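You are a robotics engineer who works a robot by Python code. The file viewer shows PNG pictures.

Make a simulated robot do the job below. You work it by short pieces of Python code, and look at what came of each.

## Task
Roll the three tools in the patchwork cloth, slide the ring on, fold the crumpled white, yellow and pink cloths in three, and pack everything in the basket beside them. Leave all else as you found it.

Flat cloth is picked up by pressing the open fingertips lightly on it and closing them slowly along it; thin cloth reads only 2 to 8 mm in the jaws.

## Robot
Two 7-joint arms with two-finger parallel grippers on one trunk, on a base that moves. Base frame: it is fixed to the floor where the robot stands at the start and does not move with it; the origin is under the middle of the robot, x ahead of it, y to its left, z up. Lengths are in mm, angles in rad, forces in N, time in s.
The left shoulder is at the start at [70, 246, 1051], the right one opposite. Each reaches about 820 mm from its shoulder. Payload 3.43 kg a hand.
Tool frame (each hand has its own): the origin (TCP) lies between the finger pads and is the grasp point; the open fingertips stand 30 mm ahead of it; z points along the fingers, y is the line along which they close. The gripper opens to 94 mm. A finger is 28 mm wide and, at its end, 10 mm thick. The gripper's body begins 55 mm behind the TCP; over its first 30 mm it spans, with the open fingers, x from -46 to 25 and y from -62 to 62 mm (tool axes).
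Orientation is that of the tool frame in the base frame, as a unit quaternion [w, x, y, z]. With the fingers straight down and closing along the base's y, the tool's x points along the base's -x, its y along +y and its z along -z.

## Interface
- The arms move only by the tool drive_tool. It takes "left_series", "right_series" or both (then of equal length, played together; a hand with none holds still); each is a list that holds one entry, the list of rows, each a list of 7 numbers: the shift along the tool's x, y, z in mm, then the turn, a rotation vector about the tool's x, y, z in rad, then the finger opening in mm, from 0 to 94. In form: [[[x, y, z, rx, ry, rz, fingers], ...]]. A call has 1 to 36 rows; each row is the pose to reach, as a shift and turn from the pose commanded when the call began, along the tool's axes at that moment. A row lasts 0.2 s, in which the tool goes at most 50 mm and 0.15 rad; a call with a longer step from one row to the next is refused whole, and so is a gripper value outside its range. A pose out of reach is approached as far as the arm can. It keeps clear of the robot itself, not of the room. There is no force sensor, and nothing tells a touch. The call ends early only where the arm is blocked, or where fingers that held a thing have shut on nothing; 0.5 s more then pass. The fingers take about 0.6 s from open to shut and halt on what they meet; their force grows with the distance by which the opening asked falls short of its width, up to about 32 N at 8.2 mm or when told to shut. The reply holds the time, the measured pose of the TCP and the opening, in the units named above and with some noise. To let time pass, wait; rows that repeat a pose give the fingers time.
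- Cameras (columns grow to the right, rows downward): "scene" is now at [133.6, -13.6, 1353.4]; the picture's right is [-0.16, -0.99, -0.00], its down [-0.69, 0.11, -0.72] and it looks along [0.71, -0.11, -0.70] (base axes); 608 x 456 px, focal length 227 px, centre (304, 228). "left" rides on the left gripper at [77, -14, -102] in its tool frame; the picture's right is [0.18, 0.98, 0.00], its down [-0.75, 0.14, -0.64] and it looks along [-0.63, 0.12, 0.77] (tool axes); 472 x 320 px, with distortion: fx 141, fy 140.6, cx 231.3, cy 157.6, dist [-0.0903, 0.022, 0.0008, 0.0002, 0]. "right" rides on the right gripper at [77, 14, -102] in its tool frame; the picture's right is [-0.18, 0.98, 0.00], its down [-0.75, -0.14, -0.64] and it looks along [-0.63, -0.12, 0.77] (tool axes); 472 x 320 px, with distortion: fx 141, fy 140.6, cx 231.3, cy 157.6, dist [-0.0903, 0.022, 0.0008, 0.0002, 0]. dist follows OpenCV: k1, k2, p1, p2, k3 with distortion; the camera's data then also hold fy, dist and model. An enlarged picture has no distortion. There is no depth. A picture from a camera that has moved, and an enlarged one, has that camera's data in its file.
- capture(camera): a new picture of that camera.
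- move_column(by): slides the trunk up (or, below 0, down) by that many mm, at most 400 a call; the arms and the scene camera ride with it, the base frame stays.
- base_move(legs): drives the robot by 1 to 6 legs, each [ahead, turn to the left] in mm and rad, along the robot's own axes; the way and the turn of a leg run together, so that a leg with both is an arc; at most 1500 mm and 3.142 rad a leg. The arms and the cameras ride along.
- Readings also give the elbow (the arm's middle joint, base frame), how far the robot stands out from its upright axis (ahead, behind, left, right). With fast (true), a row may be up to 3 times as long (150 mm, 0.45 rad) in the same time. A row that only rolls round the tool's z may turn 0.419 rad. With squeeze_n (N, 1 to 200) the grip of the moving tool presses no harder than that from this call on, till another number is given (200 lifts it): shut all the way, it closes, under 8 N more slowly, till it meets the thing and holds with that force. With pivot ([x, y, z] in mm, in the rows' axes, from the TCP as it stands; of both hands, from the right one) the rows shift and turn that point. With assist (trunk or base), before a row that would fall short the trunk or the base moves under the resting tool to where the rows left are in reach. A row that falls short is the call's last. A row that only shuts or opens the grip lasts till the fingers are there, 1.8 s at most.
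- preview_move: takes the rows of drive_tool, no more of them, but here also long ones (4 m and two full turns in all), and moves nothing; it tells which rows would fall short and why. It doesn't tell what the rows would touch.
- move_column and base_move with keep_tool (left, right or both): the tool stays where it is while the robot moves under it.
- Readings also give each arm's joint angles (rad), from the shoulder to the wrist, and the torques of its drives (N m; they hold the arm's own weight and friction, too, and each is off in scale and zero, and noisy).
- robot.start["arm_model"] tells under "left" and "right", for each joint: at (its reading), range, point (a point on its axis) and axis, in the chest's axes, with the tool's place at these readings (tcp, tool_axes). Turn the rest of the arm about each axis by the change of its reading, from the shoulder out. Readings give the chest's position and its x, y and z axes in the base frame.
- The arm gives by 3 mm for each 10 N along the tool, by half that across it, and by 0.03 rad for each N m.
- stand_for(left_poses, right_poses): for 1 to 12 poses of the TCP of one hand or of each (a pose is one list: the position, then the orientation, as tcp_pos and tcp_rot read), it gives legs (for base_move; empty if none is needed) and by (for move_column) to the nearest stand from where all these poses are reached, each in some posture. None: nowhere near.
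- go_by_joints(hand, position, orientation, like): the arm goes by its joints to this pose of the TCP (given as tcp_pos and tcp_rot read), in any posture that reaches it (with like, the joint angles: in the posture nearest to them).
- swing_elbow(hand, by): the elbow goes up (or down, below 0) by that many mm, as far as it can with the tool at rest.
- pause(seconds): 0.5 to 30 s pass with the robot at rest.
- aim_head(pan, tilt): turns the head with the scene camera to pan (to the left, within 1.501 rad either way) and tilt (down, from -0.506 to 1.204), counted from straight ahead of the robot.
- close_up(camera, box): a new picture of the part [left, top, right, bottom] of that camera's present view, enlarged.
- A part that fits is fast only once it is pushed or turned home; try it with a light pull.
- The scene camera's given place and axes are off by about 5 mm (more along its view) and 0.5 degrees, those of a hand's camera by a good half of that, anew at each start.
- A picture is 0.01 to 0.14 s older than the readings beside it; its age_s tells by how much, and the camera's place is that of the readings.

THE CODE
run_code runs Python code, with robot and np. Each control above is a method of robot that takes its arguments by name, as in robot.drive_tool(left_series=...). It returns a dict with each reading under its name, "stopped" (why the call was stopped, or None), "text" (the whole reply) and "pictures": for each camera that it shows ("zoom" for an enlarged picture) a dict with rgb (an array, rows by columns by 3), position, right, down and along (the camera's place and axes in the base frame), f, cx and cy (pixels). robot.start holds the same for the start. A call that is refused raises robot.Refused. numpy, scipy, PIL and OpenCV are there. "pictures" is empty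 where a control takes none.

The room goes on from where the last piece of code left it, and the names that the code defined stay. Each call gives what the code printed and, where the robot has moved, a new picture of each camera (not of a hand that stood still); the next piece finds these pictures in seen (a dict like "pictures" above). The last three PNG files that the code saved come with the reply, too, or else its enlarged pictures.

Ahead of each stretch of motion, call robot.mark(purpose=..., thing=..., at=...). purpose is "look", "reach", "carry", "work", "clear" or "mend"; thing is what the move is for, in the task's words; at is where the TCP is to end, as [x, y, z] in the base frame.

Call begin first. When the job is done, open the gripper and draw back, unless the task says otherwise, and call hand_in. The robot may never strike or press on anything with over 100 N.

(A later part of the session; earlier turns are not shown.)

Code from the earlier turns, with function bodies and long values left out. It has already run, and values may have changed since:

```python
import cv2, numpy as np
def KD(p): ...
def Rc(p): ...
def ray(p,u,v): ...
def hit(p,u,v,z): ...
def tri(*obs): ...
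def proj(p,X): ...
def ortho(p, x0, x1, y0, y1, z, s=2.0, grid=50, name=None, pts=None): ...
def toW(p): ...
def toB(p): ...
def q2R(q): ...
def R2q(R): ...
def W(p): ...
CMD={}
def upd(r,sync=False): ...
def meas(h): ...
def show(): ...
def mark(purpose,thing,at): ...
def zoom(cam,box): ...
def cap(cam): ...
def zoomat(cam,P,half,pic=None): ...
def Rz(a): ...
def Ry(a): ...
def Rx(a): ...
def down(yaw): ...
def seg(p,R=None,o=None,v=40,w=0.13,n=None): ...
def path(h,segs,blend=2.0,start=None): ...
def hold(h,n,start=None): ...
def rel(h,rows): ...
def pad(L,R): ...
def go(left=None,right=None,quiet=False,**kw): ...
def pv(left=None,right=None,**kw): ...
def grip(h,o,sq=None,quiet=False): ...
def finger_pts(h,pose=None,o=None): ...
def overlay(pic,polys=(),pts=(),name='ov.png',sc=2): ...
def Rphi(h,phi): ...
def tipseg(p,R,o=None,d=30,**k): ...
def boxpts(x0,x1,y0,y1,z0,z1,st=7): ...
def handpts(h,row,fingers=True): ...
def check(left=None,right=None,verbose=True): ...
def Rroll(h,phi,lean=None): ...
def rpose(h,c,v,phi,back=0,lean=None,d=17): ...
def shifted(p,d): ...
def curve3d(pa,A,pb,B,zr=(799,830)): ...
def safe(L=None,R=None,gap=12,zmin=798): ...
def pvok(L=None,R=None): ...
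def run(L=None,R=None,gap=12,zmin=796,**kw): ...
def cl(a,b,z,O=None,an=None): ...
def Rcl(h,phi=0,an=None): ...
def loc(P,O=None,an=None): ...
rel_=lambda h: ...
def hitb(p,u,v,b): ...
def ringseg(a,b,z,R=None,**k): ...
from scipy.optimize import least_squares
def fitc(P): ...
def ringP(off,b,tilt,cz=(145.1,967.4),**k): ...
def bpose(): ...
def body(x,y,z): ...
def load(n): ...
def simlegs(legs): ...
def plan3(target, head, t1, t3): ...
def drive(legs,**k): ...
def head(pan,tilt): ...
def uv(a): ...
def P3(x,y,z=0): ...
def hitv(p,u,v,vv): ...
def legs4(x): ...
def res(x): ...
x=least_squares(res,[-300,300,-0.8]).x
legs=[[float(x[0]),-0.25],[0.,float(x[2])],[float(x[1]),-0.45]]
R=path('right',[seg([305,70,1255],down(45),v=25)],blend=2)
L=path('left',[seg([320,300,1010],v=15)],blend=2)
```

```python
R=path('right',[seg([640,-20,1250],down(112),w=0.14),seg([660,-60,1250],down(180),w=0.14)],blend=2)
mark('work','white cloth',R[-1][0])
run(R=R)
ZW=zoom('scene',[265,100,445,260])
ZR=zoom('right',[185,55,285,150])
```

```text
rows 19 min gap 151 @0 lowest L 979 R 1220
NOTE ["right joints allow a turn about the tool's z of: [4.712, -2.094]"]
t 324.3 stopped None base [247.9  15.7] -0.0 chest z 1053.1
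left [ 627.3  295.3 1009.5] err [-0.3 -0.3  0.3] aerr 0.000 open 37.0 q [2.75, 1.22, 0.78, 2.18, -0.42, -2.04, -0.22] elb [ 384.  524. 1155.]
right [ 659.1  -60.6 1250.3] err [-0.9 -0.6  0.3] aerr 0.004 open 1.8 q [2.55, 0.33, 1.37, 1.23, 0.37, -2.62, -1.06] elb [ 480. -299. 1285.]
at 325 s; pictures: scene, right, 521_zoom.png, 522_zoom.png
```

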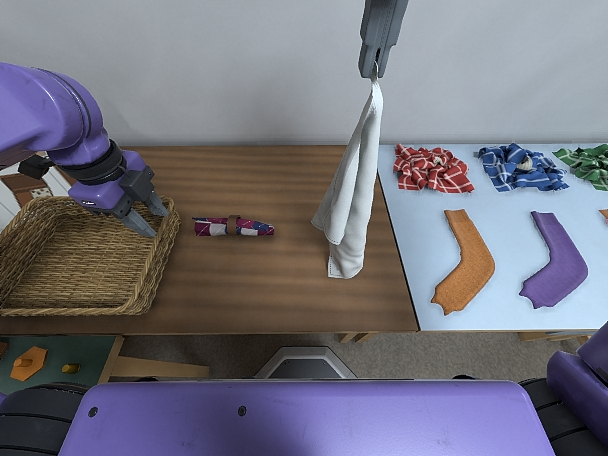

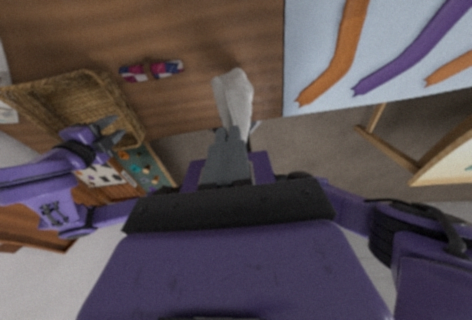

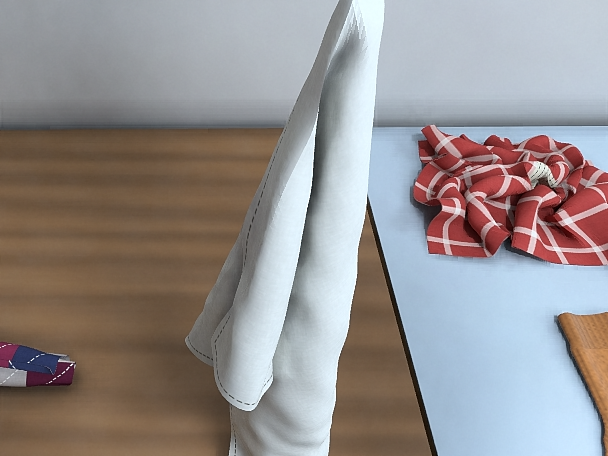

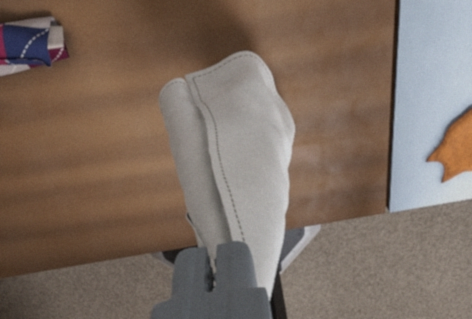

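```python
ZW2=zoom('scene',[302,150,382,250])
ZR2=zoom('right',[208,100,244,135])
```

```text
at 326 s; pictures: 524_zoom.png, 525_zoom.png
```

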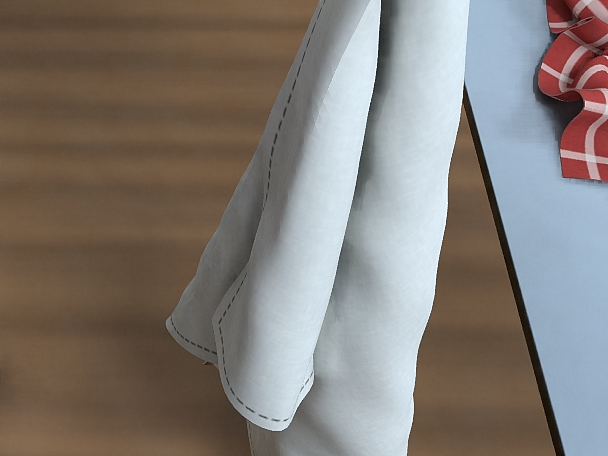

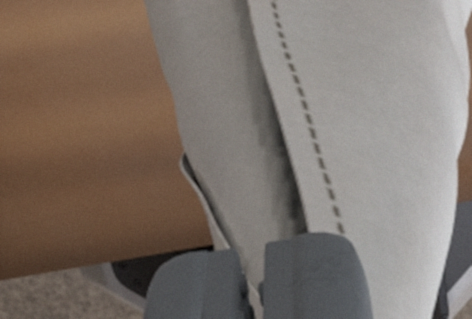

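```python
X,e=tri((ZW2,212,319),(ZR2,184,153)); print(X,e,np.linalg.norm(X-(meas('right')[0]-[0,0,22])))
X2,e=tri((ZW2,166,321),(ZR,163,88)); print('mid pleat',X2,e)
def hitu(p,u,v,uu):
    d=ray(p,u,v); o=p['position']; return o+d*(uu-o[0])/d[0]
for a in [(222,385),(250,422),(280,431),(313,380),(245,265),(262,215)]: print(a,hitu(ZW2,*a,X[0]-15),hitu(ZW2,*a,X[0]-35))
curve3d(ZW2,[(228,290),(245,265)],ZR2,[(184,153),(181,168),(200,200),(215,235),(222,250)],zr=(950,1200))
```

```text
[ 600.6  -19.4 1020.9] [0.1 0.1] 219.36037056157102
mid pleat [671.9  -7.2 920.5] [0.8 0.8]
(222, 385) [585.6 -24.  997.8] [ 565.6  -20.6 1029.6]
(250, 422) [585.6 -37.7 969.1] [ 565.6  -33.  1003.5]
(280, 431) [585.6 -51.  961.5] [565.6 -45.  996.6]
(313, 380) [ 585.6  -59.  1001.2] [ 565.6  -52.3 1032.6]
(245, 265) [ 585.6  -26.2 1072. ] [ 565.6  -22.5 1096.8]
(262, 215) [ 585.6  -29.2 1096.6] [ 565.6  -25.3 1119.2]
(228, 290) [ 597.9  -23.6 1042.5] 0.3
(245, 265) [ 596.1  -28.  1059. ] 0.2
at 326 s; pictures: none, as the robot has not moved
```

```python
RLh=Rx(-90)@down(-90)
R=path('right',[seg([660,-60,1250],down(238),w=0.11)],blend=2)
L=path('left',[seg([630,190,1025],Rx(-40)@down(-92),30,w=0.14),tipseg([597,-25,1032],RLh,30,w=0.14,v=36)],blend=2)
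mark('reach','white cloth',L[-1][0])
run(L,R)
ZW2=zoom('scene',[315,140,415,260])
ZL=zoom('left',[175,70,305,200])
```

```text
rows 14 min gap 178 @13 lowest L 930 R 1220
NOTE ["left joints allow a turn about the tool's z of: [2.443, -5.411]", "right joints allow a turn about the tool's z of: [5.585, -1.222]"]
t 329.4 stopped None base [247.9  15.7] -0.0 chest z 1053.7
left [ 596.7    5.1 1032.7] err [-0.3  0.1  0.7] aerr 0.005 open 31.0 q [1.61, 1.12, 1.46, 2.4, 0.26, -0.34, -1.71] elb [ 472.  506. 1057.]
right [ 659.1  -60.7 1250.2] err [-0.9 -0.7  0.2] aerr 0.002 open 1.8 q [2.55, 0.33, 1.36, 1.23, 0.36, -2.61, -2.09] elb [ 479. -299. 1286.]
at 329 s; pictures: scene, right, left, 528_zoom.png, 529_zoom.png
```

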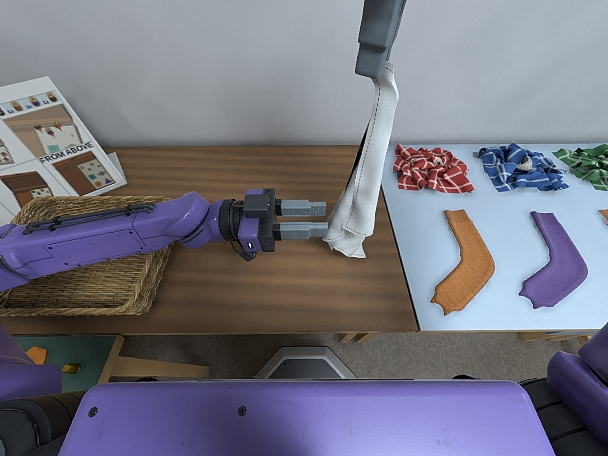

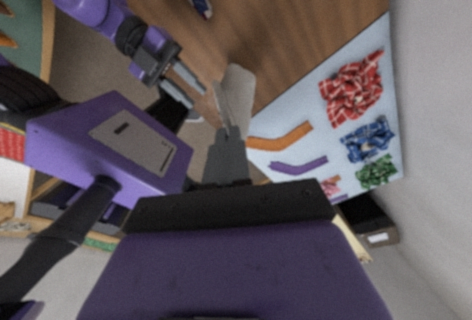

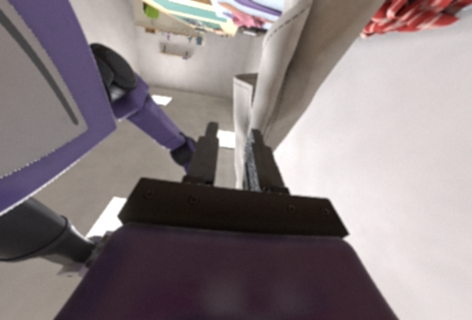

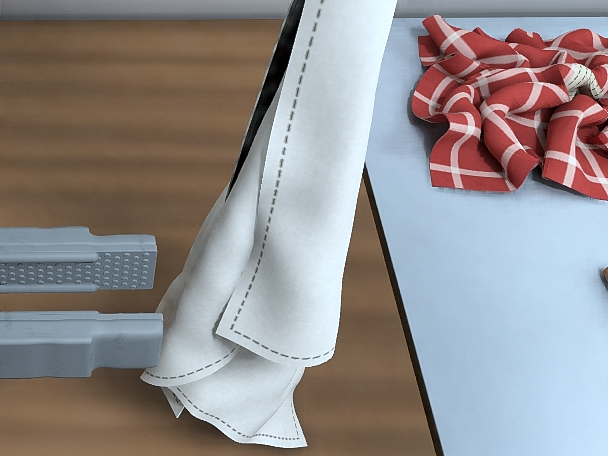

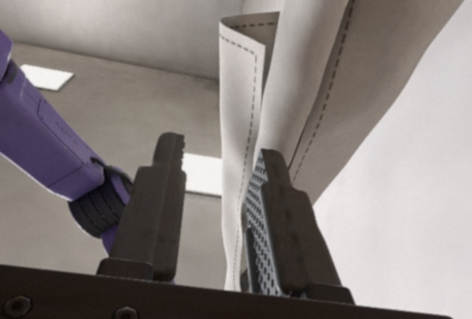

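```python
import inspect
show()
X,err=tri((ZW2,216,333),(ZL,266,46)); print(X,err)
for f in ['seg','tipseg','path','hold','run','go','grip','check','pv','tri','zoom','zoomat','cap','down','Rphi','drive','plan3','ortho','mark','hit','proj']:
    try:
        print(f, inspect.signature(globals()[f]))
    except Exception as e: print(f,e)
import os,glob
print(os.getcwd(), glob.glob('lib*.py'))
```

```text
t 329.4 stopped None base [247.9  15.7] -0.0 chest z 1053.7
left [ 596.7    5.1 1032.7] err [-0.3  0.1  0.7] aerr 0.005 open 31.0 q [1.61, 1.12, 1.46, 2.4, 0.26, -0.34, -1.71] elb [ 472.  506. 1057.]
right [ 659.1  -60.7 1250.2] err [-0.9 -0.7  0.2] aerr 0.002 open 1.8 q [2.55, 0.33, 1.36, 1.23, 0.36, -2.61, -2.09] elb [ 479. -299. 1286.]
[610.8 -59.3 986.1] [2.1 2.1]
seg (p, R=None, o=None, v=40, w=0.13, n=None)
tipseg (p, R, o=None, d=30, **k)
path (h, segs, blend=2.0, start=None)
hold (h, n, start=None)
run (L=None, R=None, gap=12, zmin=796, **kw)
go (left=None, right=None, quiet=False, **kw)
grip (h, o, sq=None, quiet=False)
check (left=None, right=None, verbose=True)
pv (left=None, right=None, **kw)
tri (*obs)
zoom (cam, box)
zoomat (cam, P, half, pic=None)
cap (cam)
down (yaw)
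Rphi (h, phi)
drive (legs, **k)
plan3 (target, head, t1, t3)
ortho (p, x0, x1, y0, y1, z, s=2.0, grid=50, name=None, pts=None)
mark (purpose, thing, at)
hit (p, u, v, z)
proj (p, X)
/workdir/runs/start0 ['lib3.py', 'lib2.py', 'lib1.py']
at 329 s; pictures: none, as the robot has not moved
```

```python
PS=cap('scene'); PL=cap('left')
Xc=np.array([610.8,-59.3,986.1])
ZW3=zoomat('scene',Xc+[0,0,60],75,PS); ZL3=zoomat('left',Xc,70,PL)
print(proj(ZW3,Xc),proj(ZL3,Xc))
```

```text
[[286.  311.2]] [[230.3 170.4]]
at 329 s; pictures: 533_zoom.png, 534_zoom.png
```

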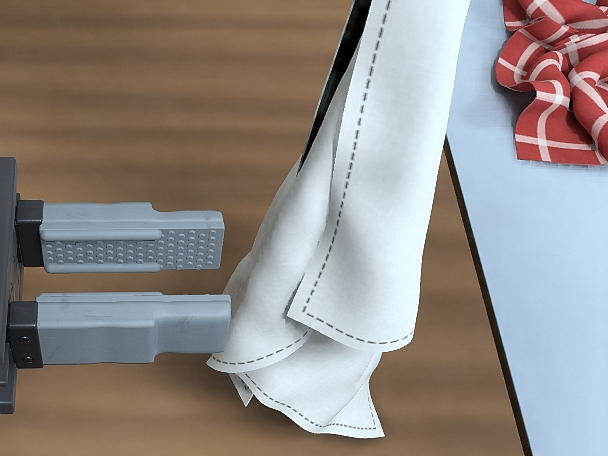

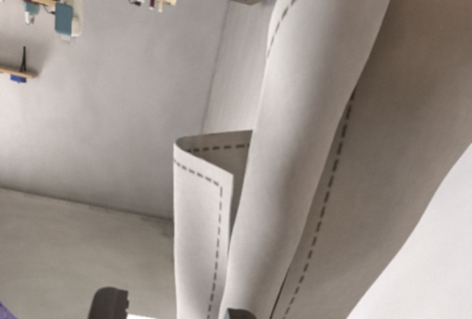

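```python
print(tri((ZW3,287,314),(ZL3,233,174)))
print(tri((ZW3,303,311),(ZL3,221,184)))
# bottom edge of flap: assume z
for z in (986,980,975):
    print(z,[hit(ZW3,u,v,z).round() for u,v in [(287,314),(330,338),(365,350),(400,347),(413,335)]])
    print(z,[hit(ZL3,u,v,z).round() for u,v in [(233,174),(200,158),(175,145),(185,137),(215,132),(250,130)]])
print(CMD['left'][0],CMD['left'][1].round(2))
ZW4=zoomat('scene',Xc+[0,0,10],38,PS); ZL4=zoomat('left',Xc+[0,0,20],45,PL)
```

```text
(array([610.8, -59.4, 986.2]), array([1.5, 1.5]))
(array([608.7, -65.8, 991.6]), array([1.3, 1.3]))
(pa, A, pb, B, zr=(799, 830))
986 [array([609., -60., 986.]), array([596., -78., 986.]), array([589., -93., 986.]), array([ 591., -109.,  986.]), array([ 597., -116.,  986.])]
986 [array([611., -54., 986.]), array([601., -69., 986.]), array([591., -84., 986.]), array([ 596., -109.,  986.]), array([ 613., -144.,  986.]), array([ 638., -184.,  986.])]
980 [array([613., -61., 980.]), array([600., -79., 980.]), array([593., -95., 980.]), array([ 595., -111.,  980.]), array([ 601., -118.,  980.])]
980 [array([605., -22., 980.]), array([597., -34., 980.]), array([589., -46., 980.]), array([593., -65., 980.]), array([607., -94., 980.]), array([ 627., -126.,  980.])]
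975 [array([617., -62., 975.]), array([603., -81., 975.]), array([596., -96., 975.]), array([ 598., -113.,  975.]), array([ 604., -120.,  975.])]
975 [array([600.,   5., 975.]), array([594.,  -4., 975.]), array([588., -14., 975.]), array([591., -29., 975.]), array([602., -52., 975.]), array([617., -77., 975.])]
[ 597.    5. 1032.] [[-0.  1.  0.]
 [ 0.  0. -1.]
 [-1. -0. -0.]]
at 329 s; pictures: 535_zoom.png, 536_zoom.png
```

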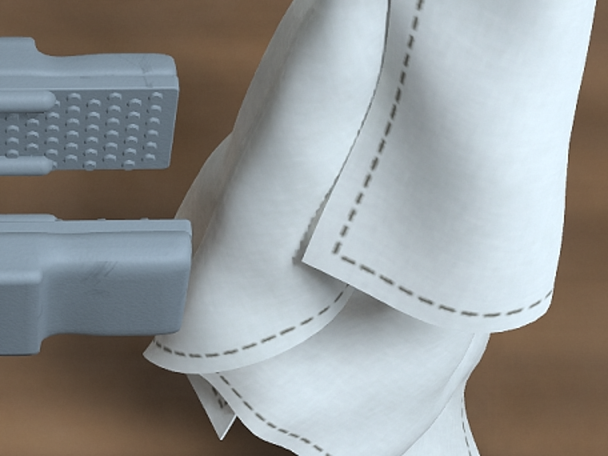

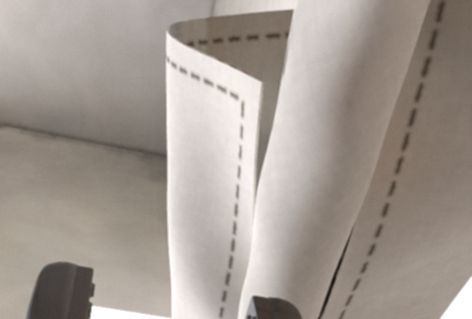

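```python
for v in (-30,-40,-50,-60):
    print(v,[hitv(ZL3,a,b,v).round() for a,b in [(272,20),(256,110),(243,180),(228,255),(222,310),(390,5),(352,85),(312,190),(275,305)]])
for u in (620,635,650):
    print(u,[hitu(ZW3,a,b,u).round() for a,b in [(207,362),(235,275),(265,215),(300,165)]])
print([hitu(ZW3,a,b,u).round() for a,b,u in [(287,314,611),(320,250,612),(332,205,615),(340,120,622)]])
print([hitv(ZL3,a,b,-59).round() for a,b in [(233,174),(231,215),(228,255),(222,310)]])
```

```text
-30 [array([606., -30., 947.]), array([608., -30., 965.]), array([610., -30., 983.]), array([ 612.,  -30., 1005.]), array([ 615.,  -30., 1025.]), array([633., -30., 940.]), array([631., -30., 956.]), array([631., -30., 981.]), array([ 633.,  -30., 1019.])]
-40 [array([608., -40., 947.]), array([610., -40., 966.]), array([612., -40., 984.]), array([ 614.,  -40., 1009.]), array([ 618.,  -40., 1030.]), array([637., -40., 939.]), array([635., -40., 956.]), array([635., -40., 983.]), array([ 637.,  -40., 1024.])]
-50 [array([610., -50., 946.]), array([612., -50., 967.]), array([614., -50., 986.]), array([ 616.,  -50., 1012.]), array([ 620.,  -50., 1035.]), array([640., -50., 937.]), array([638., -50., 956.]), array([638., -50., 985.]), array([ 641.,  -50., 1029.])]
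-60 [array([612., -60., 946.]), array([614., -60., 968.]), array([616., -60., 988.]), array([ 619.,  -60., 1016.]), array([ 623.,  -60., 1040.]), array([644., -60., 936.]), array([642., -60., 956.]), array([642., -60., 987.]), array([ 645.,  -60., 1033.])]
620 [array([620., -27., 925.]), array([ 620.,  -35., 1002.]), array([ 620.,  -43., 1044.]), array([ 620.,  -54., 1074.])]
635 [array([635., -29., 900.]), array([635., -38., 982.]), array([ 635.,  -47., 1026.]), array([ 635.,  -58., 1058.])]
650 [array([650., -32., 876.]), array([650., -40., 961.]), array([ 650.,  -50., 1009.]), array([ 650.,  -62., 1042.])]
[array([611., -60., 983.]), array([ 612.,  -68., 1031.]), array([ 615.,  -69., 1056.]), array([ 622.,  -65., 1096.])]
[array([612., -59., 987.]), array([ 615.,  -59., 1000.]), array([ 618.,  -59., 1015.]), array([ 623.,  -59., 1039.])]
at 329 s; pictures: none, as the robot has not moved
```

```python
mark('reach','white cloth (second corner)',[600,-52,996])
L=path('left',[seg([581,-6,997],None,36,v=25),seg([581,-22,996],v=12),seg([601,-24,996],v=10),seg([600,-52,996],v=12)],blend=1.0)
run(L,None)
PS=cap('scene'); PL=cap('left')
ZW4=zoomat('scene',Xc+[0,-10,20],50,PS); ZL4=zoomat('left',Xc+[0,-10,0],55,PL)
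```

```text
rows 9 min gap 188 @0 lowest L 894 R 1220
NOTE ["left joints allow a turn about the tool's z of: [2.618, -5.76]"]
t 331.5 stopped None base [247.9  15.7] -0.0 chest z 1053.7
left [599.6 -52.2 996.3] err [-0.4 -0.2  0.3] aerr 0.004 open 34.9 q [1.42, 0.88, 1.52, 2.3, 0.22, -0.19, -1.88] elb [ 523.  464. 1021.]
right [ 659.3  -60.9 1250.2] err [-0.7 -0.9  0.2] aerr 0.002 open 1.8 q [2.56, 0.33, 1.36, 1.23, 0.36, -2.61, -2.09] elb [ 479. -299. 1286.]
at 332 s; pictures: scene, left, 541_zoom.png, 542_zoom.png
```

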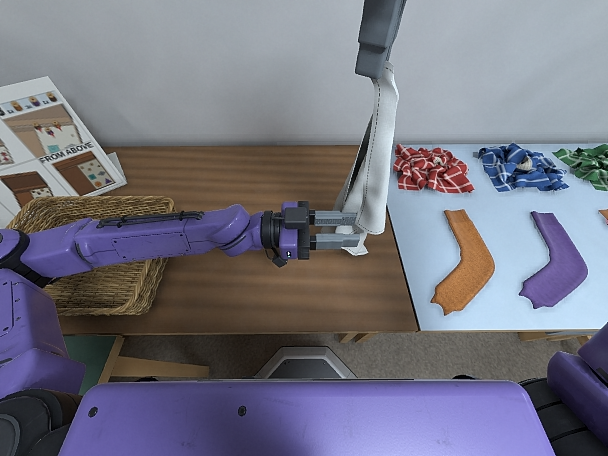

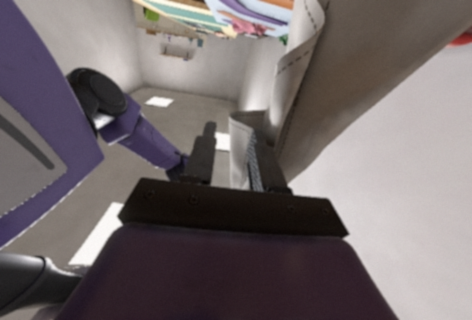

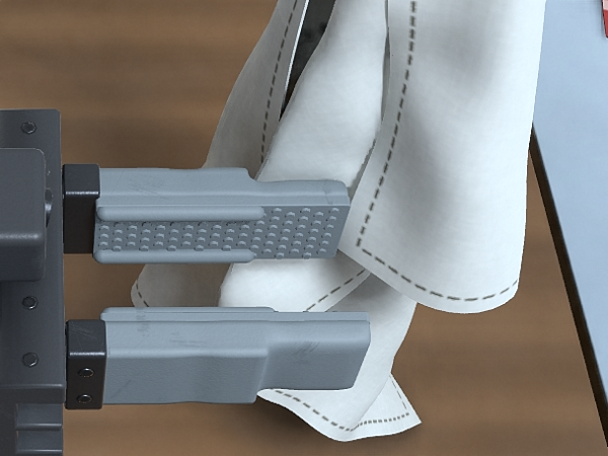

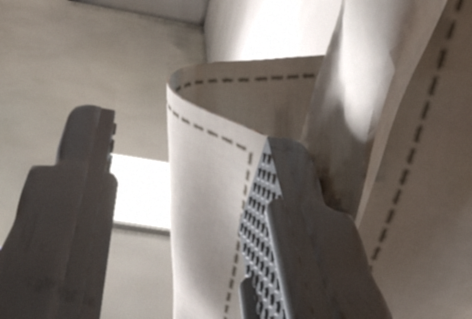

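```python
print(tri((ZW4,338,249),(ZL4,268,137)))
print(tri((ZW4,358,243),(ZL4,250,149)))
p,R=meas('left')
tipin=[p+R@np.array([x,17.5,30]) for x in(-12,12)]
print(tipin, proj(ZW4,np.array(tipin)), proj(ZL4,np.array(tipin)))
ZW5=zoomat('scene',[615,-80,995],22,PS); ZL5=zoomat('left',[615,-80,990],25,PL)
```

```text
(array([619.4, -84.6, 984.7]), array([1.7, 1.7]))
(array([617. , -89.3, 991.3]), array([1.7, 1.7]))
[array([ 617. ,  -82.2, 1008.3]), array([617. , -82.2, 984.3])] [[343.2 205.3]
 [328.7 251.2]] [[231.6 211. ]
 [255.3 133.5]]
at 332 s; pictures: 544_zoom.png, 545_zoom.png
```

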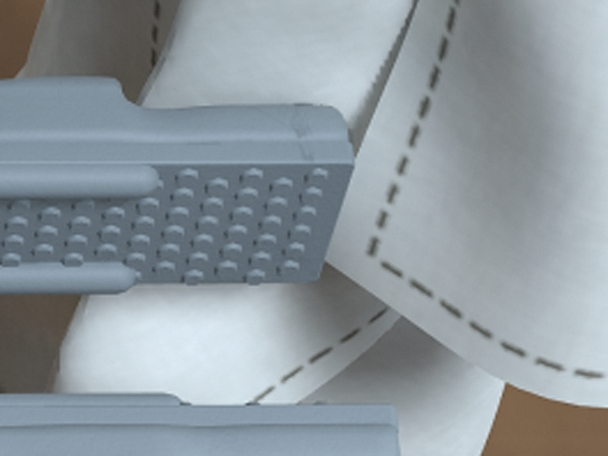

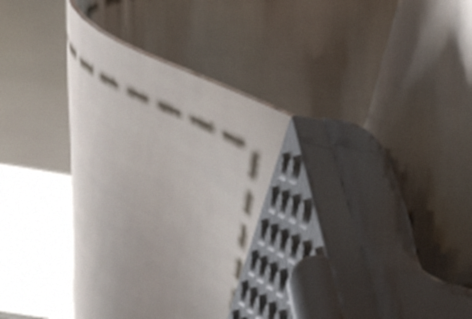

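```python
mark('mend','white cloth (second corner)',[619,-28,996])
L=path('left',[seg([606,-30,996],v=14),seg([619,-27,996],v=10)],blend=1.0)
run(L,None)
PS=cap('scene'); PL=cap('left')
ZW4=zoomat('scene',[620,-65,995],35,PS); ZL4=zoomat('left',[620,-65,990],40,PL)
```

```text
rows 4 min gap 190 @0 lowest L 894 R 1220
NOTE ["left joints allow a turn about the tool's z of: [2.443, -5.585]"]
t 333.3 stopped None base [247.9  15.7] -0.0 chest z 1053.7
left [618.7 -27.2 996.6] err [-0.3 -0.2  0.6] aerr 0.007 open 34.9 q [1.46, 0.96, 1.49, 2.26, 0.24, -0.31, -1.82] elb [ 509.  478. 1030.]
right [ 659.2  -60.3 1250.2] err [-0.8 -0.3  0.2] aerr 0.002 open 1.8 q [2.55, 0.32, 1.36, 1.23, 0.36, -2.61, -2.09] elb [ 479. -299. 1286.]
at 334 s; pictures: scene, left, 550_zoom.png, 551_zoom.png
```

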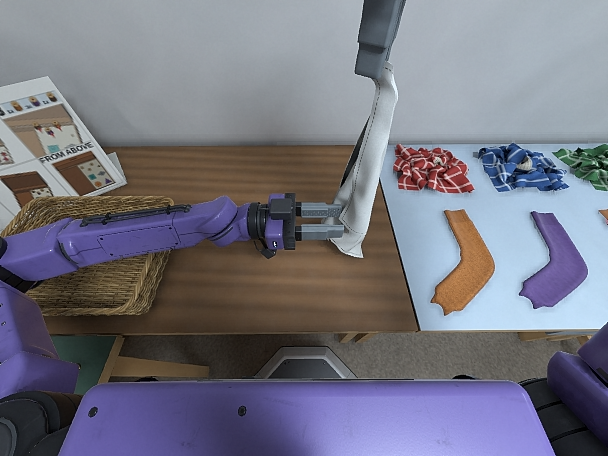

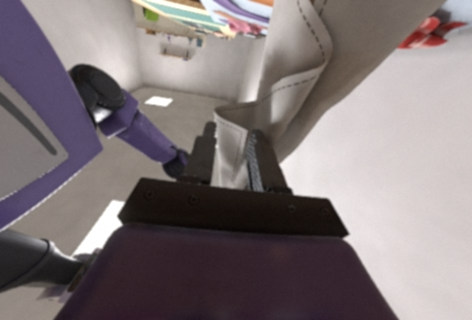

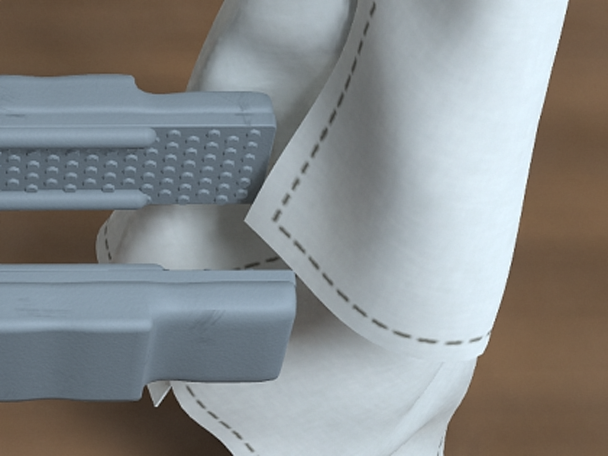

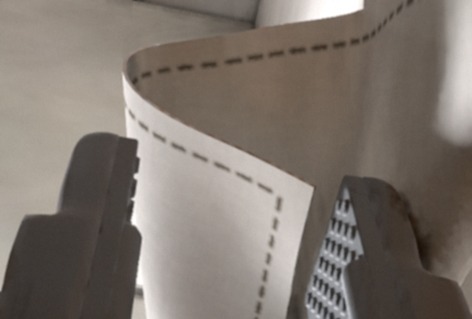

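```python
X,e=tri((ZW4,245,220),(ZL4,313,187)); print(X,e)
mark('reach','white cloth (second corner)',[617,-55,996])
L=path('left',[seg([619,-40,997],v=10),seg([616,-55,997],v=10)],blend=1.0)
run(L,None,quiet=True)
PS=cap('scene'); PL=cap('left')
ZW4=zoomat('scene',[620,-75,995],35,PS); ZL4=zoomat('left',[620,-75,990],45,PL)
```

```text
[631.5 -54.  984.9] [2.3 2.3]
rows 4 min gap 184 @3 lowest L 894 R 1220
NOTE ["left joints allow a turn about the tool's z of: [2.618, -5.585]"]
at 336 s; pictures: scene, left, 557_zoom.png, 558_zoom.png
```

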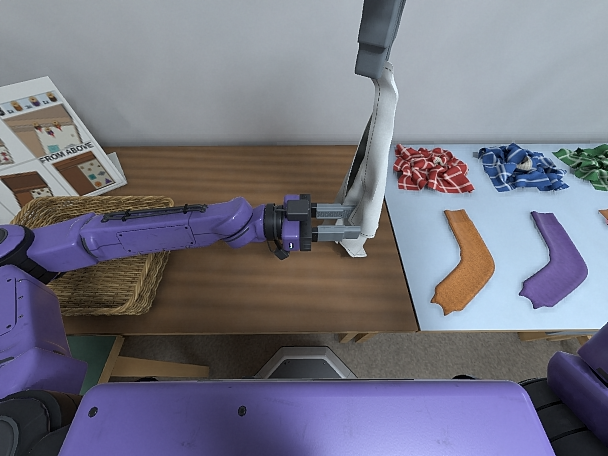

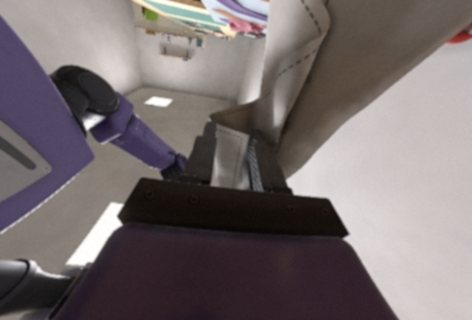

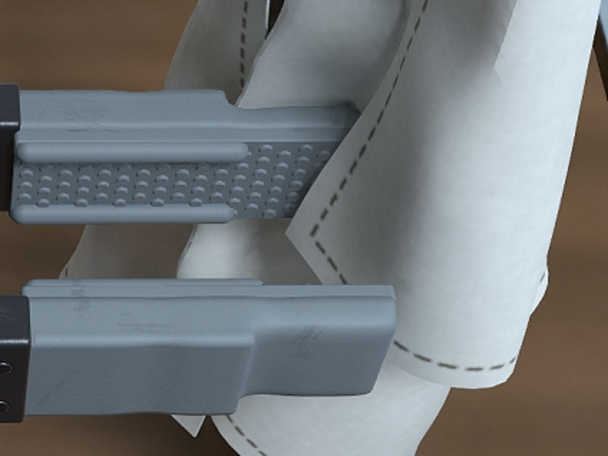

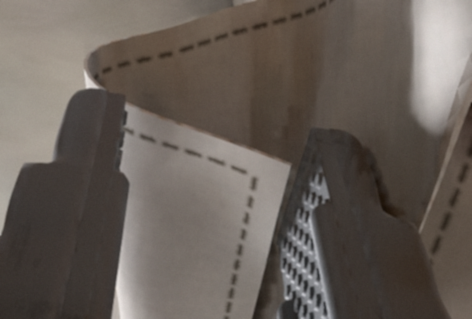

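```python
mark('reach','white cloth (second corner)',[617,-59,996])
L=path('left',[seg([617,-59,996],None,0,n=4)],blend=0.5)
run(L,None,squeeze_n=25)
PS=cap('scene'); PL=cap('left')
ZW4=zoomat('scene',[620,-75,995],35,PS); ZL4=zoomat('left',[620,-75,990],45,PL)
```

```text
rows 5 min gap 184 @4 lowest L 894 R 1220
NOTE ["left joints allow a turn about the tool's z of: [2.618, -5.585]"]
t 337.8 stopped None base [247.9  15.7] -0.0 chest z 1053.7
left [616.2 -59.7 997. ] err [-0.8 -0.7  1. ] aerr 0.007 open 1.8 q [1.43, 0.84, 1.52, 2.23, 0.22, -0.21, -1.86] elb [ 533.  454. 1022.]
right [ 659.2  -60.5 1250.1] err [-0.8 -0.5  0.1] aerr 0.002 open 1.8 q [2.55, 0.32, 1.36, 1.23, 0.36, -2.61, -2.09] elb [ 479. -298. 1286.]
at 338 s; pictures: scene, left, 564_zoom.png, 565_zoom.png
```

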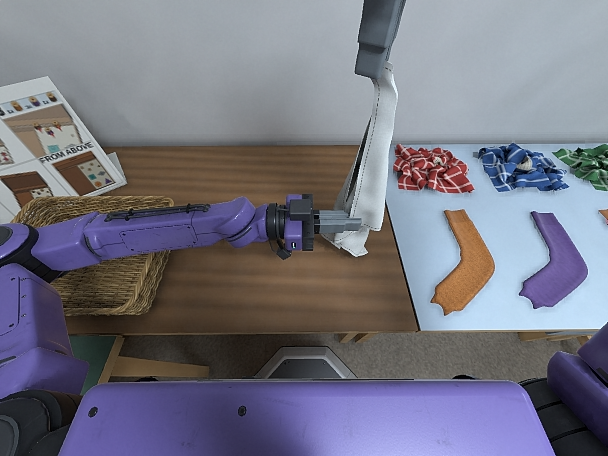

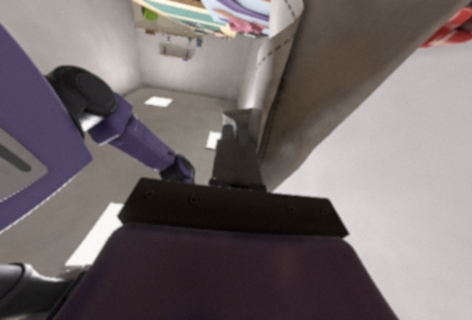

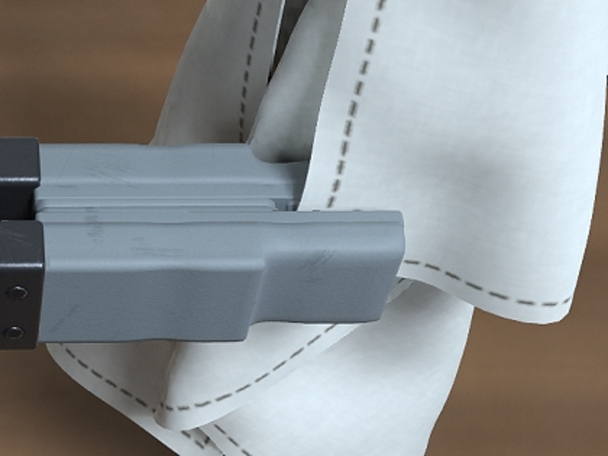

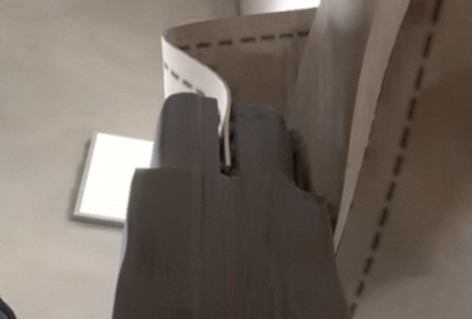

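```python
mark('work','white cloth (spread open)',[620,25,1215])
L=path('left',[tipseg([620,25,1185],down(-90),v=25,w=0.13)],blend=2)
n=len(L)
R=path('right',[tipseg([620,-178,1185],down(180),n=n-2)],blend=2)
L,R=pad(L,R)
print([round(np.linalg.norm((a[0]+a[1][:,2]*25)-(b[0]+b[1][:,2]*25))) for a,b in zip(L,R)])
check(L,R); pv(L,R)
```

```text
[230, 217, 200, 184, 170, 159, 151, 146, 146, 150, 158, 170, 186, 198, 203]
rows 15 min gap 76 @10 lowest L 901 R 1185
every row is in reach
at 338 s; pictures: scene
```

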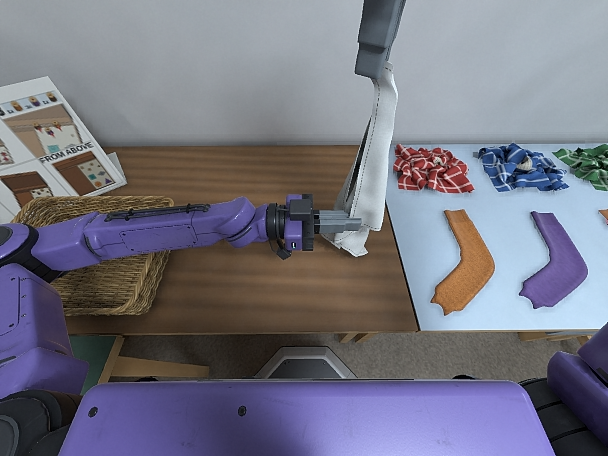

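```python
run(L,R)
PS=cap('scene')
Z1=zoom('scene',[160,20,460,245])
```

```text
rows 15 min gap 76 @10 lowest L 901 R 1185
NOTE ["left joints allow a turn about the tool's z of: [4.014, -2.967]", "right joints allow a turn about the tool's z of: [4.538, -2.094]"]
t 341.4 stopped None base [247.9  15.7] -0.0 chest z 1053.5
left [ 619.1   25.2 1215.7] err [-0.9  0.2  0.7] aerr 0.004 open 1.8 q [2.78, 0.21, 1.11, 1.39, 0.34, -2.17, 0.19] elb [ 434.  292. 1319.]
right [ 618.8 -178.1 1215.1] err [-1.2 -0.1  0.1] aerr 0.007 open 1.8 q [2.84, 0.7, 1.04, 1.66, 0.28, -2.42, -1.36] elb [ 400. -400. 1277.]
at 342 s; pictures: scene, right, left, 572_zoom.png
```

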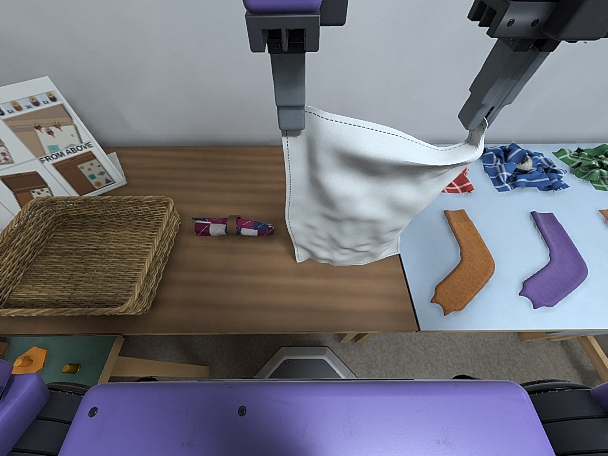

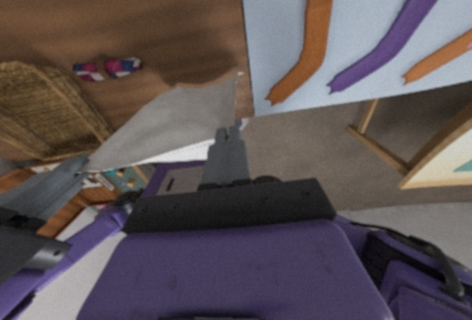

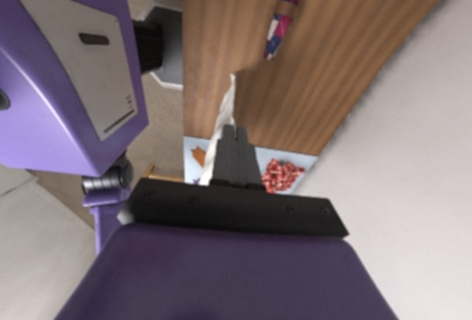

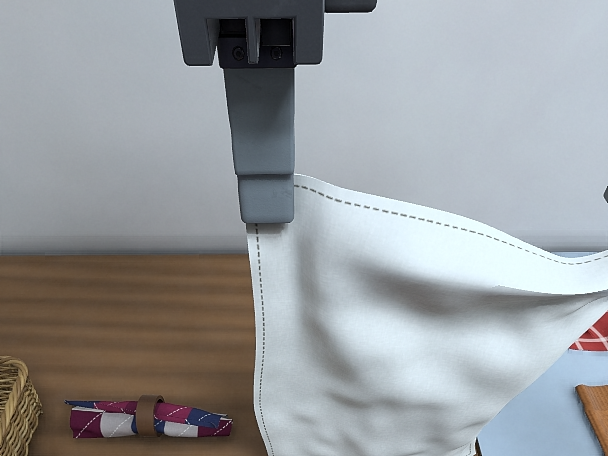

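```python
Z1=zoom('scene',[430,90,530,165])
Z2=zoom('scene',[260,90,500,270])
PR=cap('right'); Z3=zoom('right',[170,70,300,158])
PL=cap('left')
print([hitu(PS,a,b,619).round() for a,b in [(282,131),(305,106),(286,220),(296,262),(340,265),(399,252),(400,235),(440,147),(487,122)]])
print(tri((PS,296,262),(PL,233,74)))
```

```text
[array([ 619.,   38., 1178.]), array([ 619.,   10., 1208.]), array([619.,  45., 996.]), array([619.,  31., 815.]), array([619., -82., 796.]), array([ 619., -211.,  867.]), array([ 619., -187.,  942.]), array([ 619., -164., 1155.]), array([ 619., -202., 1189.])]
(array([624.4,  30.1, 805.4]), array([1.8, 1.8]))
at 344 s; pictures: 574_zoom.png, 575_zoom.png, 577_zoom.png
```

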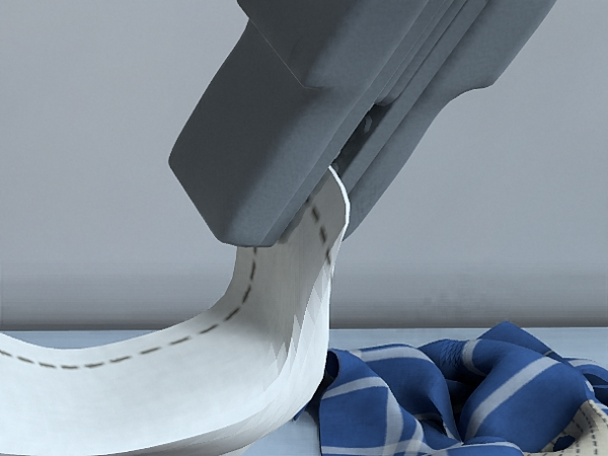

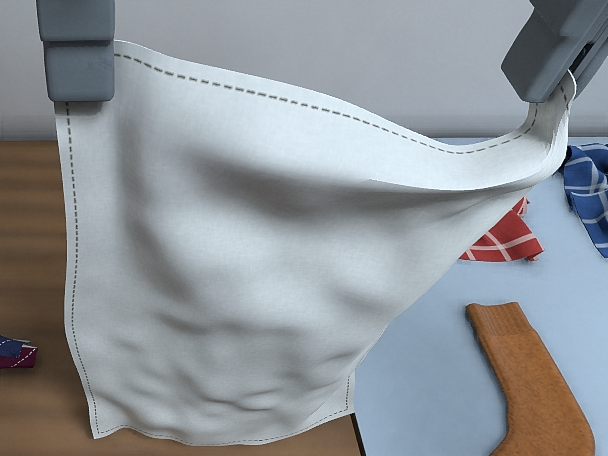

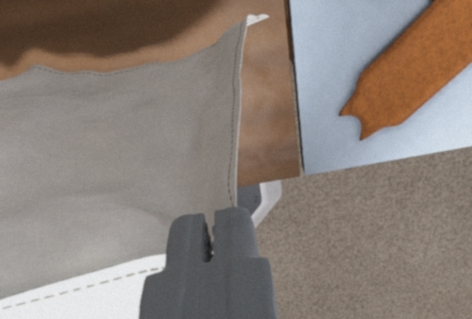

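```python
print(tri((PS,399,252),(Z3,269,17)))
def tip(h,d=30): return CMD[h][0]+CMD[h][1][:,2]*d
RRw=Rx(28)@down(265)
mark('work','white cloth (straighten top edge)',[560,25,1222])
R=path('right',[tipseg([560,-184,1196],RRw,w=0.14)],blend=2)
L=path('left',[tipseg([560,25,1192],down(-90),n=len(R)-2)],blend=2)
L,R=pad(L,R); check(L,R); pv(L,R)
```

```text
(array([ 626.7, -217.6,  852.3]), array([0.5, 0.5]))
rows 14 min gap 93 @0 lowest L 1185 R 1185
every row is in reach
at 344 s; pictures: scene
```

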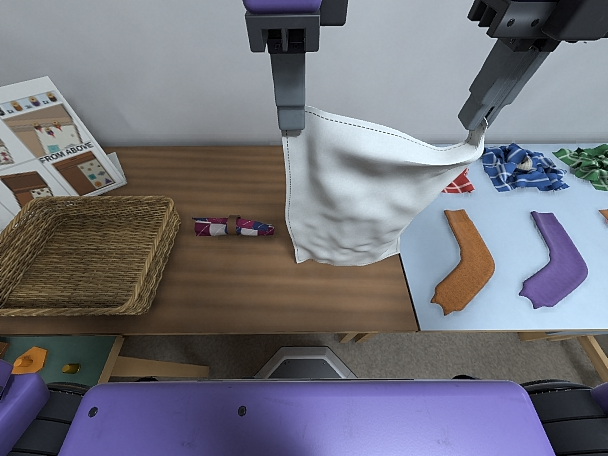

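```python
Z4=zoom('left',[190,60,280,121])
Z5=zoom('scene',[285,205,415,302])
Z6=zoom('right',[160,60,260,128])
```

```text
at 344 s; pictures: 581_zoom.png, 582_zoom.png, 583_zoom.png
```

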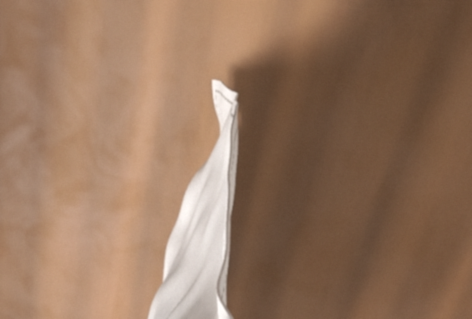

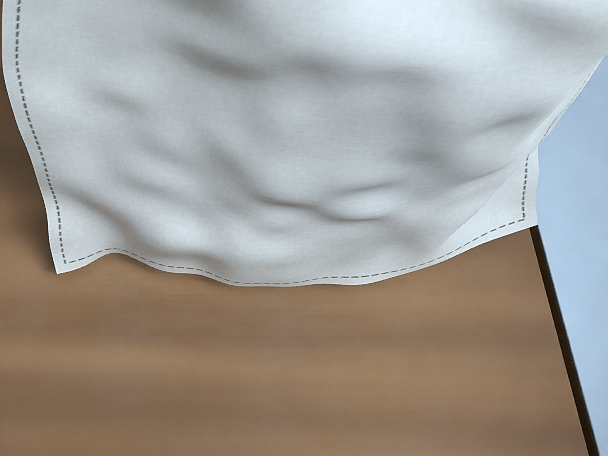

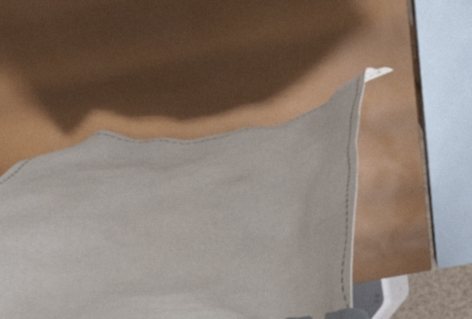

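```python
Z7=zoom('right',[70,60,200,148])
print(tri((Z5,57,273),(Z4,213,80)),tri((Z5,57,273),(Z4,237,95)))
print(tri((Z5,537,225),(Z6,393,69)))
curve3d(Z5,[(115,252),(235,286),(360,285),(450,256)],Z6,[(20,160),(103,130),(170,140),(260,127),(330,103),(366,68)],zr=(790,900))
```

```text
(array([616.9,  28.2, 813.2]), array([0.2, 0.2])) (array([632.8,  23.8, 785.4]), array([6.1, 6.1]))
(array([ 626.4, -219. ,  849.7]), array([1.9, 1.9]))
(115, 252) [625.   -3.  821.8] 0.8
(235, 286) [607.2 -66.7 816.5] 0.1
(360, 285) [ 606.2 -132.7  819.2] 0.6
(450, 256) [ 616.7 -178.9  832. ] 0.2
at 344 s; pictures: 584_zoom.png
```

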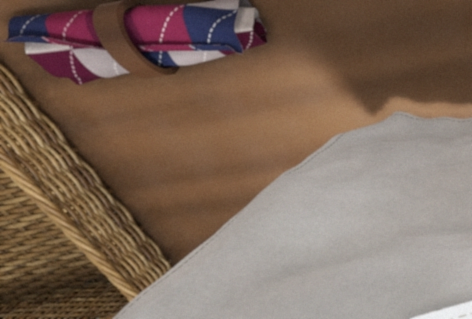

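```python
run(L,R)
PS=cap('scene'); PL=cap('left'); PR=cap('right')
Z1=zoom('scene',[230,90,560,338])
```

```text
rows 14 min gap 93 @0 lowest L 1185 R 1185
NOTE ["left joints allow a turn about the tool's z of: [4.189, -2.793]", "right joints allow a turn about the tool's z of: [5.934, -1.047]"]
t 347.1 stopped None base [247.9  15.7] -0.0 chest z 1053.0
left [ 558.7   25.4 1222.7] err [-1.3  0.4  0.7] aerr 0.006 open 1.8 q [2.76, 0.32, 1.32, 1.54, 0.34, -2.23, 0.43] elb [ 431.  321. 1314.]
right [ 558.9 -198.2 1222.4] err [-1.1 -0.1 -0.1] aerr 0.003 open 1.8 q [2.49, 1.15, 1.61, 1.88, 0.26, -2.27, -2.69] elb [ 403. -486. 1169.]
at 348 s; pictures: scene, right, left, 590_zoom.png
```

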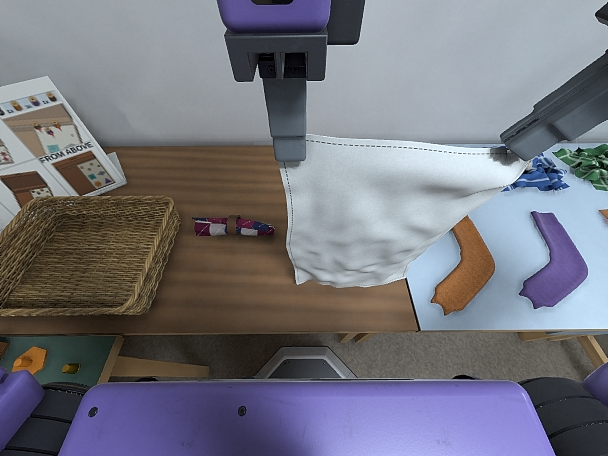

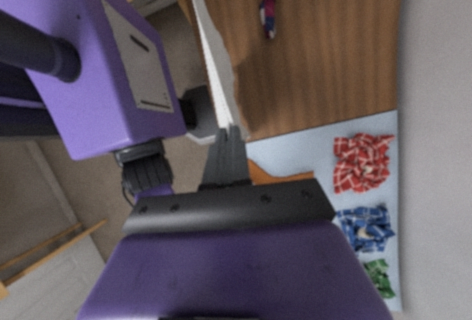

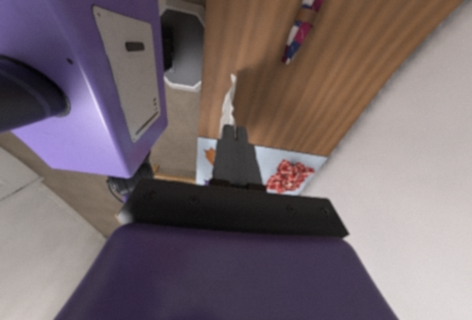

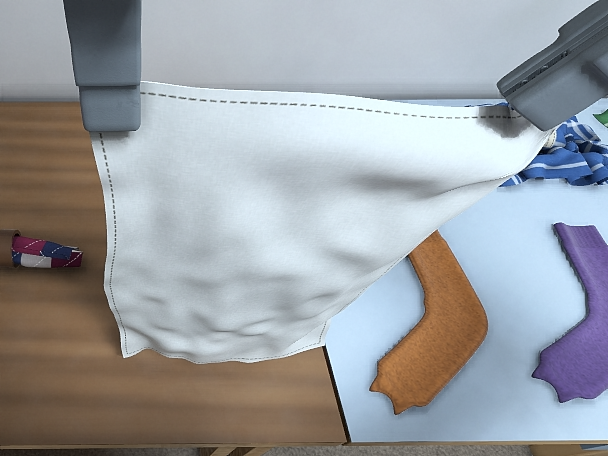

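```python
print('top',[hitu(Z1,a,b,559).round() for a,b in [(142,81),(300,92),(420,103),(498,104)]])
print('left',[hitu(Z1,a,b,559).round() for a,b in [(91,132),(106,220),(104,290),(124,358)]])
print('right',[hitu(Z1,a,b,559).round() for a,b in [(552,130),(520,175),(440,228),(380,277),(328,320),(325,345)]])
print('bottom',[hitu(Z1,a,b,559).round() for a,b in [(150,350),(200,362),(270,358)]])
Z2=zoom('scene',[470,110,570,185]); Z3=zoom('right',[160,0,300,95])
```

```text
top [array([ 559.,    9., 1213.]), array([ 559.,  -73., 1207.]), array([ 559., -138., 1200.]), array([ 559., -180., 1199.])]
left [array([ 559.,   37., 1182.]), array([ 559.,   34., 1102.]), array([559.,  42., 998.]), array([559.,  28., 817.])]
right [array([ 559., -223., 1182.]), array([ 559., -232., 1146.]), array([ 559., -215., 1091.]), array([ 559., -205., 1019.]), array([ 559., -193.,  930.]), array([ 559., -216.,  858.])]
bottom [array([559.,  -5., 845.]), array([559., -72., 800.]), array([ 559., -161.,  814.])]
at 348 s; pictures: 592_zoom.png, 593_zoom.png
```

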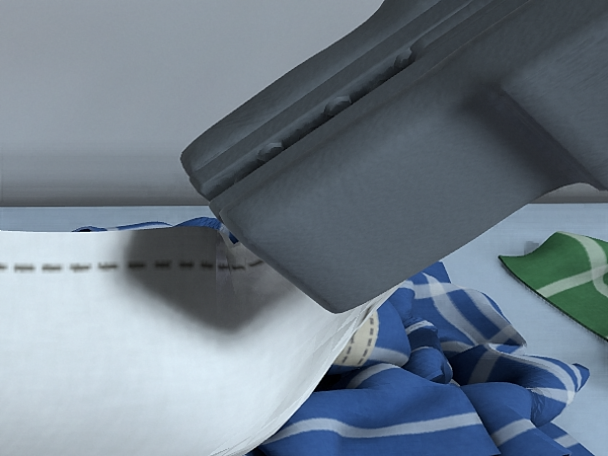

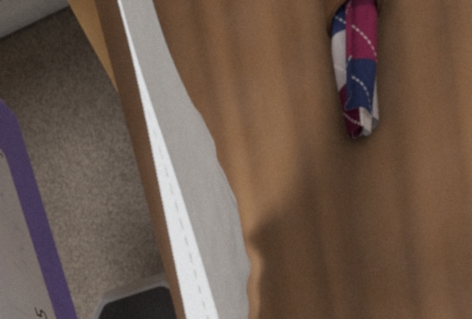

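```python
RLw=down(-90)
def both(pts,RL,RR,vL,vR,dzR=0,duR=0,v=30,blend=2.5,o=None):
    SL=[];SR=[]; pl=tip('left'); prev=np.array([pl[0],pl[2]])
    for q in pts:
        u,z,phi=q[:3]; sp=q[3] if len(q)>3 else v
        n=max(np.linalg.norm(np.array([u,z])-prev)/sp,1); prev=np.array([u,z])
        SL.append(tipseg([u,vL,z],Ry(-phi)@RL,o,n=n,v=48)); SR.append(tipseg([u+duR,vR,z+dzR],Ry(-phi)@RR,o,n=n,v=48))
    return pad(path('left',SL,blend),path('right',SR,blend))
mark('work','white cloth (lay down for first fold)',[895,40,945])
L,R=both([(650,1150,0,25),(820,1040,5,28),(905,915,18,25)],RLw,RRw,40,-170,dzR=10)
check(L,R); r=pv(L,R)
```

```text
rows 20 min gap 127 @6 lowest L 912 R 916
right hand would fall short: row 15, 16, 17, 18, 19, 20 (row 15: joint 3, 7 at its end (1 is at the shoulder); short by 24.0 mm and 0.035 rad; another posture of the arm reaches the last pose; with assist the robot looks for a place from which the rows are in reach)
at 348 s; pictures: scene
```

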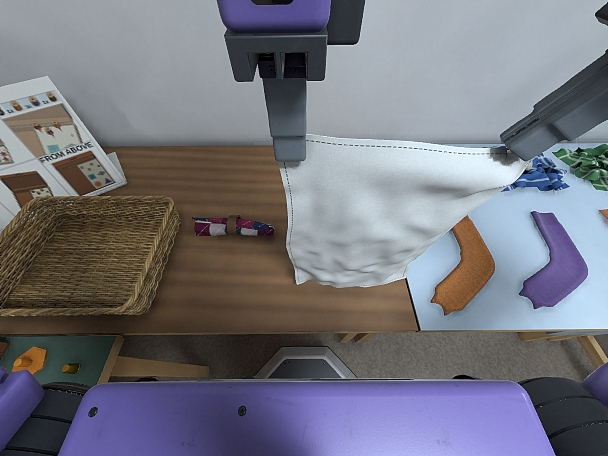

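```python
def pvt(L=None,R=None):
    L,R=pad(L,R); n=len(L or R); k=int(np.ceil(n/36)); a={}
    for h,rows in (('left',L),('right',R)):
        if rows: a[h+'_series']=rel(h,rows[::-1][::k][::-1])
    return robot.preview_move(**a)['text']
for yaw,t in [(255,28),(245,28),(235,28),(255,10),(245,10),(260,0)]:
    RR=Rx(t)@down(yaw)
    L,R=both([(650,1150,0,25),(820,1040,5,28),(905,915,18,25),(850,880,25),(780,815,30)],RLw,RR,40,-170,dzR=10)
    print(yaw,t,pvt(L,R)[:200])
print([ (j['range']) for j in robot.start['arm_model']['right']['joints']] if 'joints' in robot.start['arm_model']['right'] else robot.start['arm_model']['right'].keys())
```

```text
255 28 right hand would fall short: row 16, 17, 18, 19, 20, 21, 22, 23, 24, 25, 26 (row 16: joint 3, 7 at its end (1 is at the shoulder); short by 9.0 mm and 0.017 rad; another posture of the arm reaches the
245 28 right hand would fall short: row 18, 19, 20, 21, 22, 23, 24, 25, 26 (row 18: joint 3, 7 at its end (1 is at the shoulder); short by 19.0 mm and 0.035 rad; another posture of the arm reaches the last p
235 28 right hand would fall short: row 20, 21, 22, 23, 24, 25, 26 (row 20: joint 3, 7 at its end (1 is at the shoulder); short by 10.0 mm and 0.017 rad; another posture of the arm reaches the last pose; wit
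255 10 right hand would fall short: row 19, 20, 21, 22, 23, 24, 25, 26 (row 19: joint 3, 7 at its end (1 is at the shoulder); short by 17.0 mm and 0.035 rad; another posture of the arm reaches the last pose;
245 10 every row is in reach
260 0 right hand would fall short: row 20 (row 20: joint 3, 7 at its end (1 is at the shoulder); short by 21.0 mm and 0.052 rad; another posture of the arm reaches the last pose; with assist the robot looks
dict_keys(['at', 'range', 'point', 'axis', 'slides', 'tcp', 'tool_axes'])
at 348 s; pictures: scene
```

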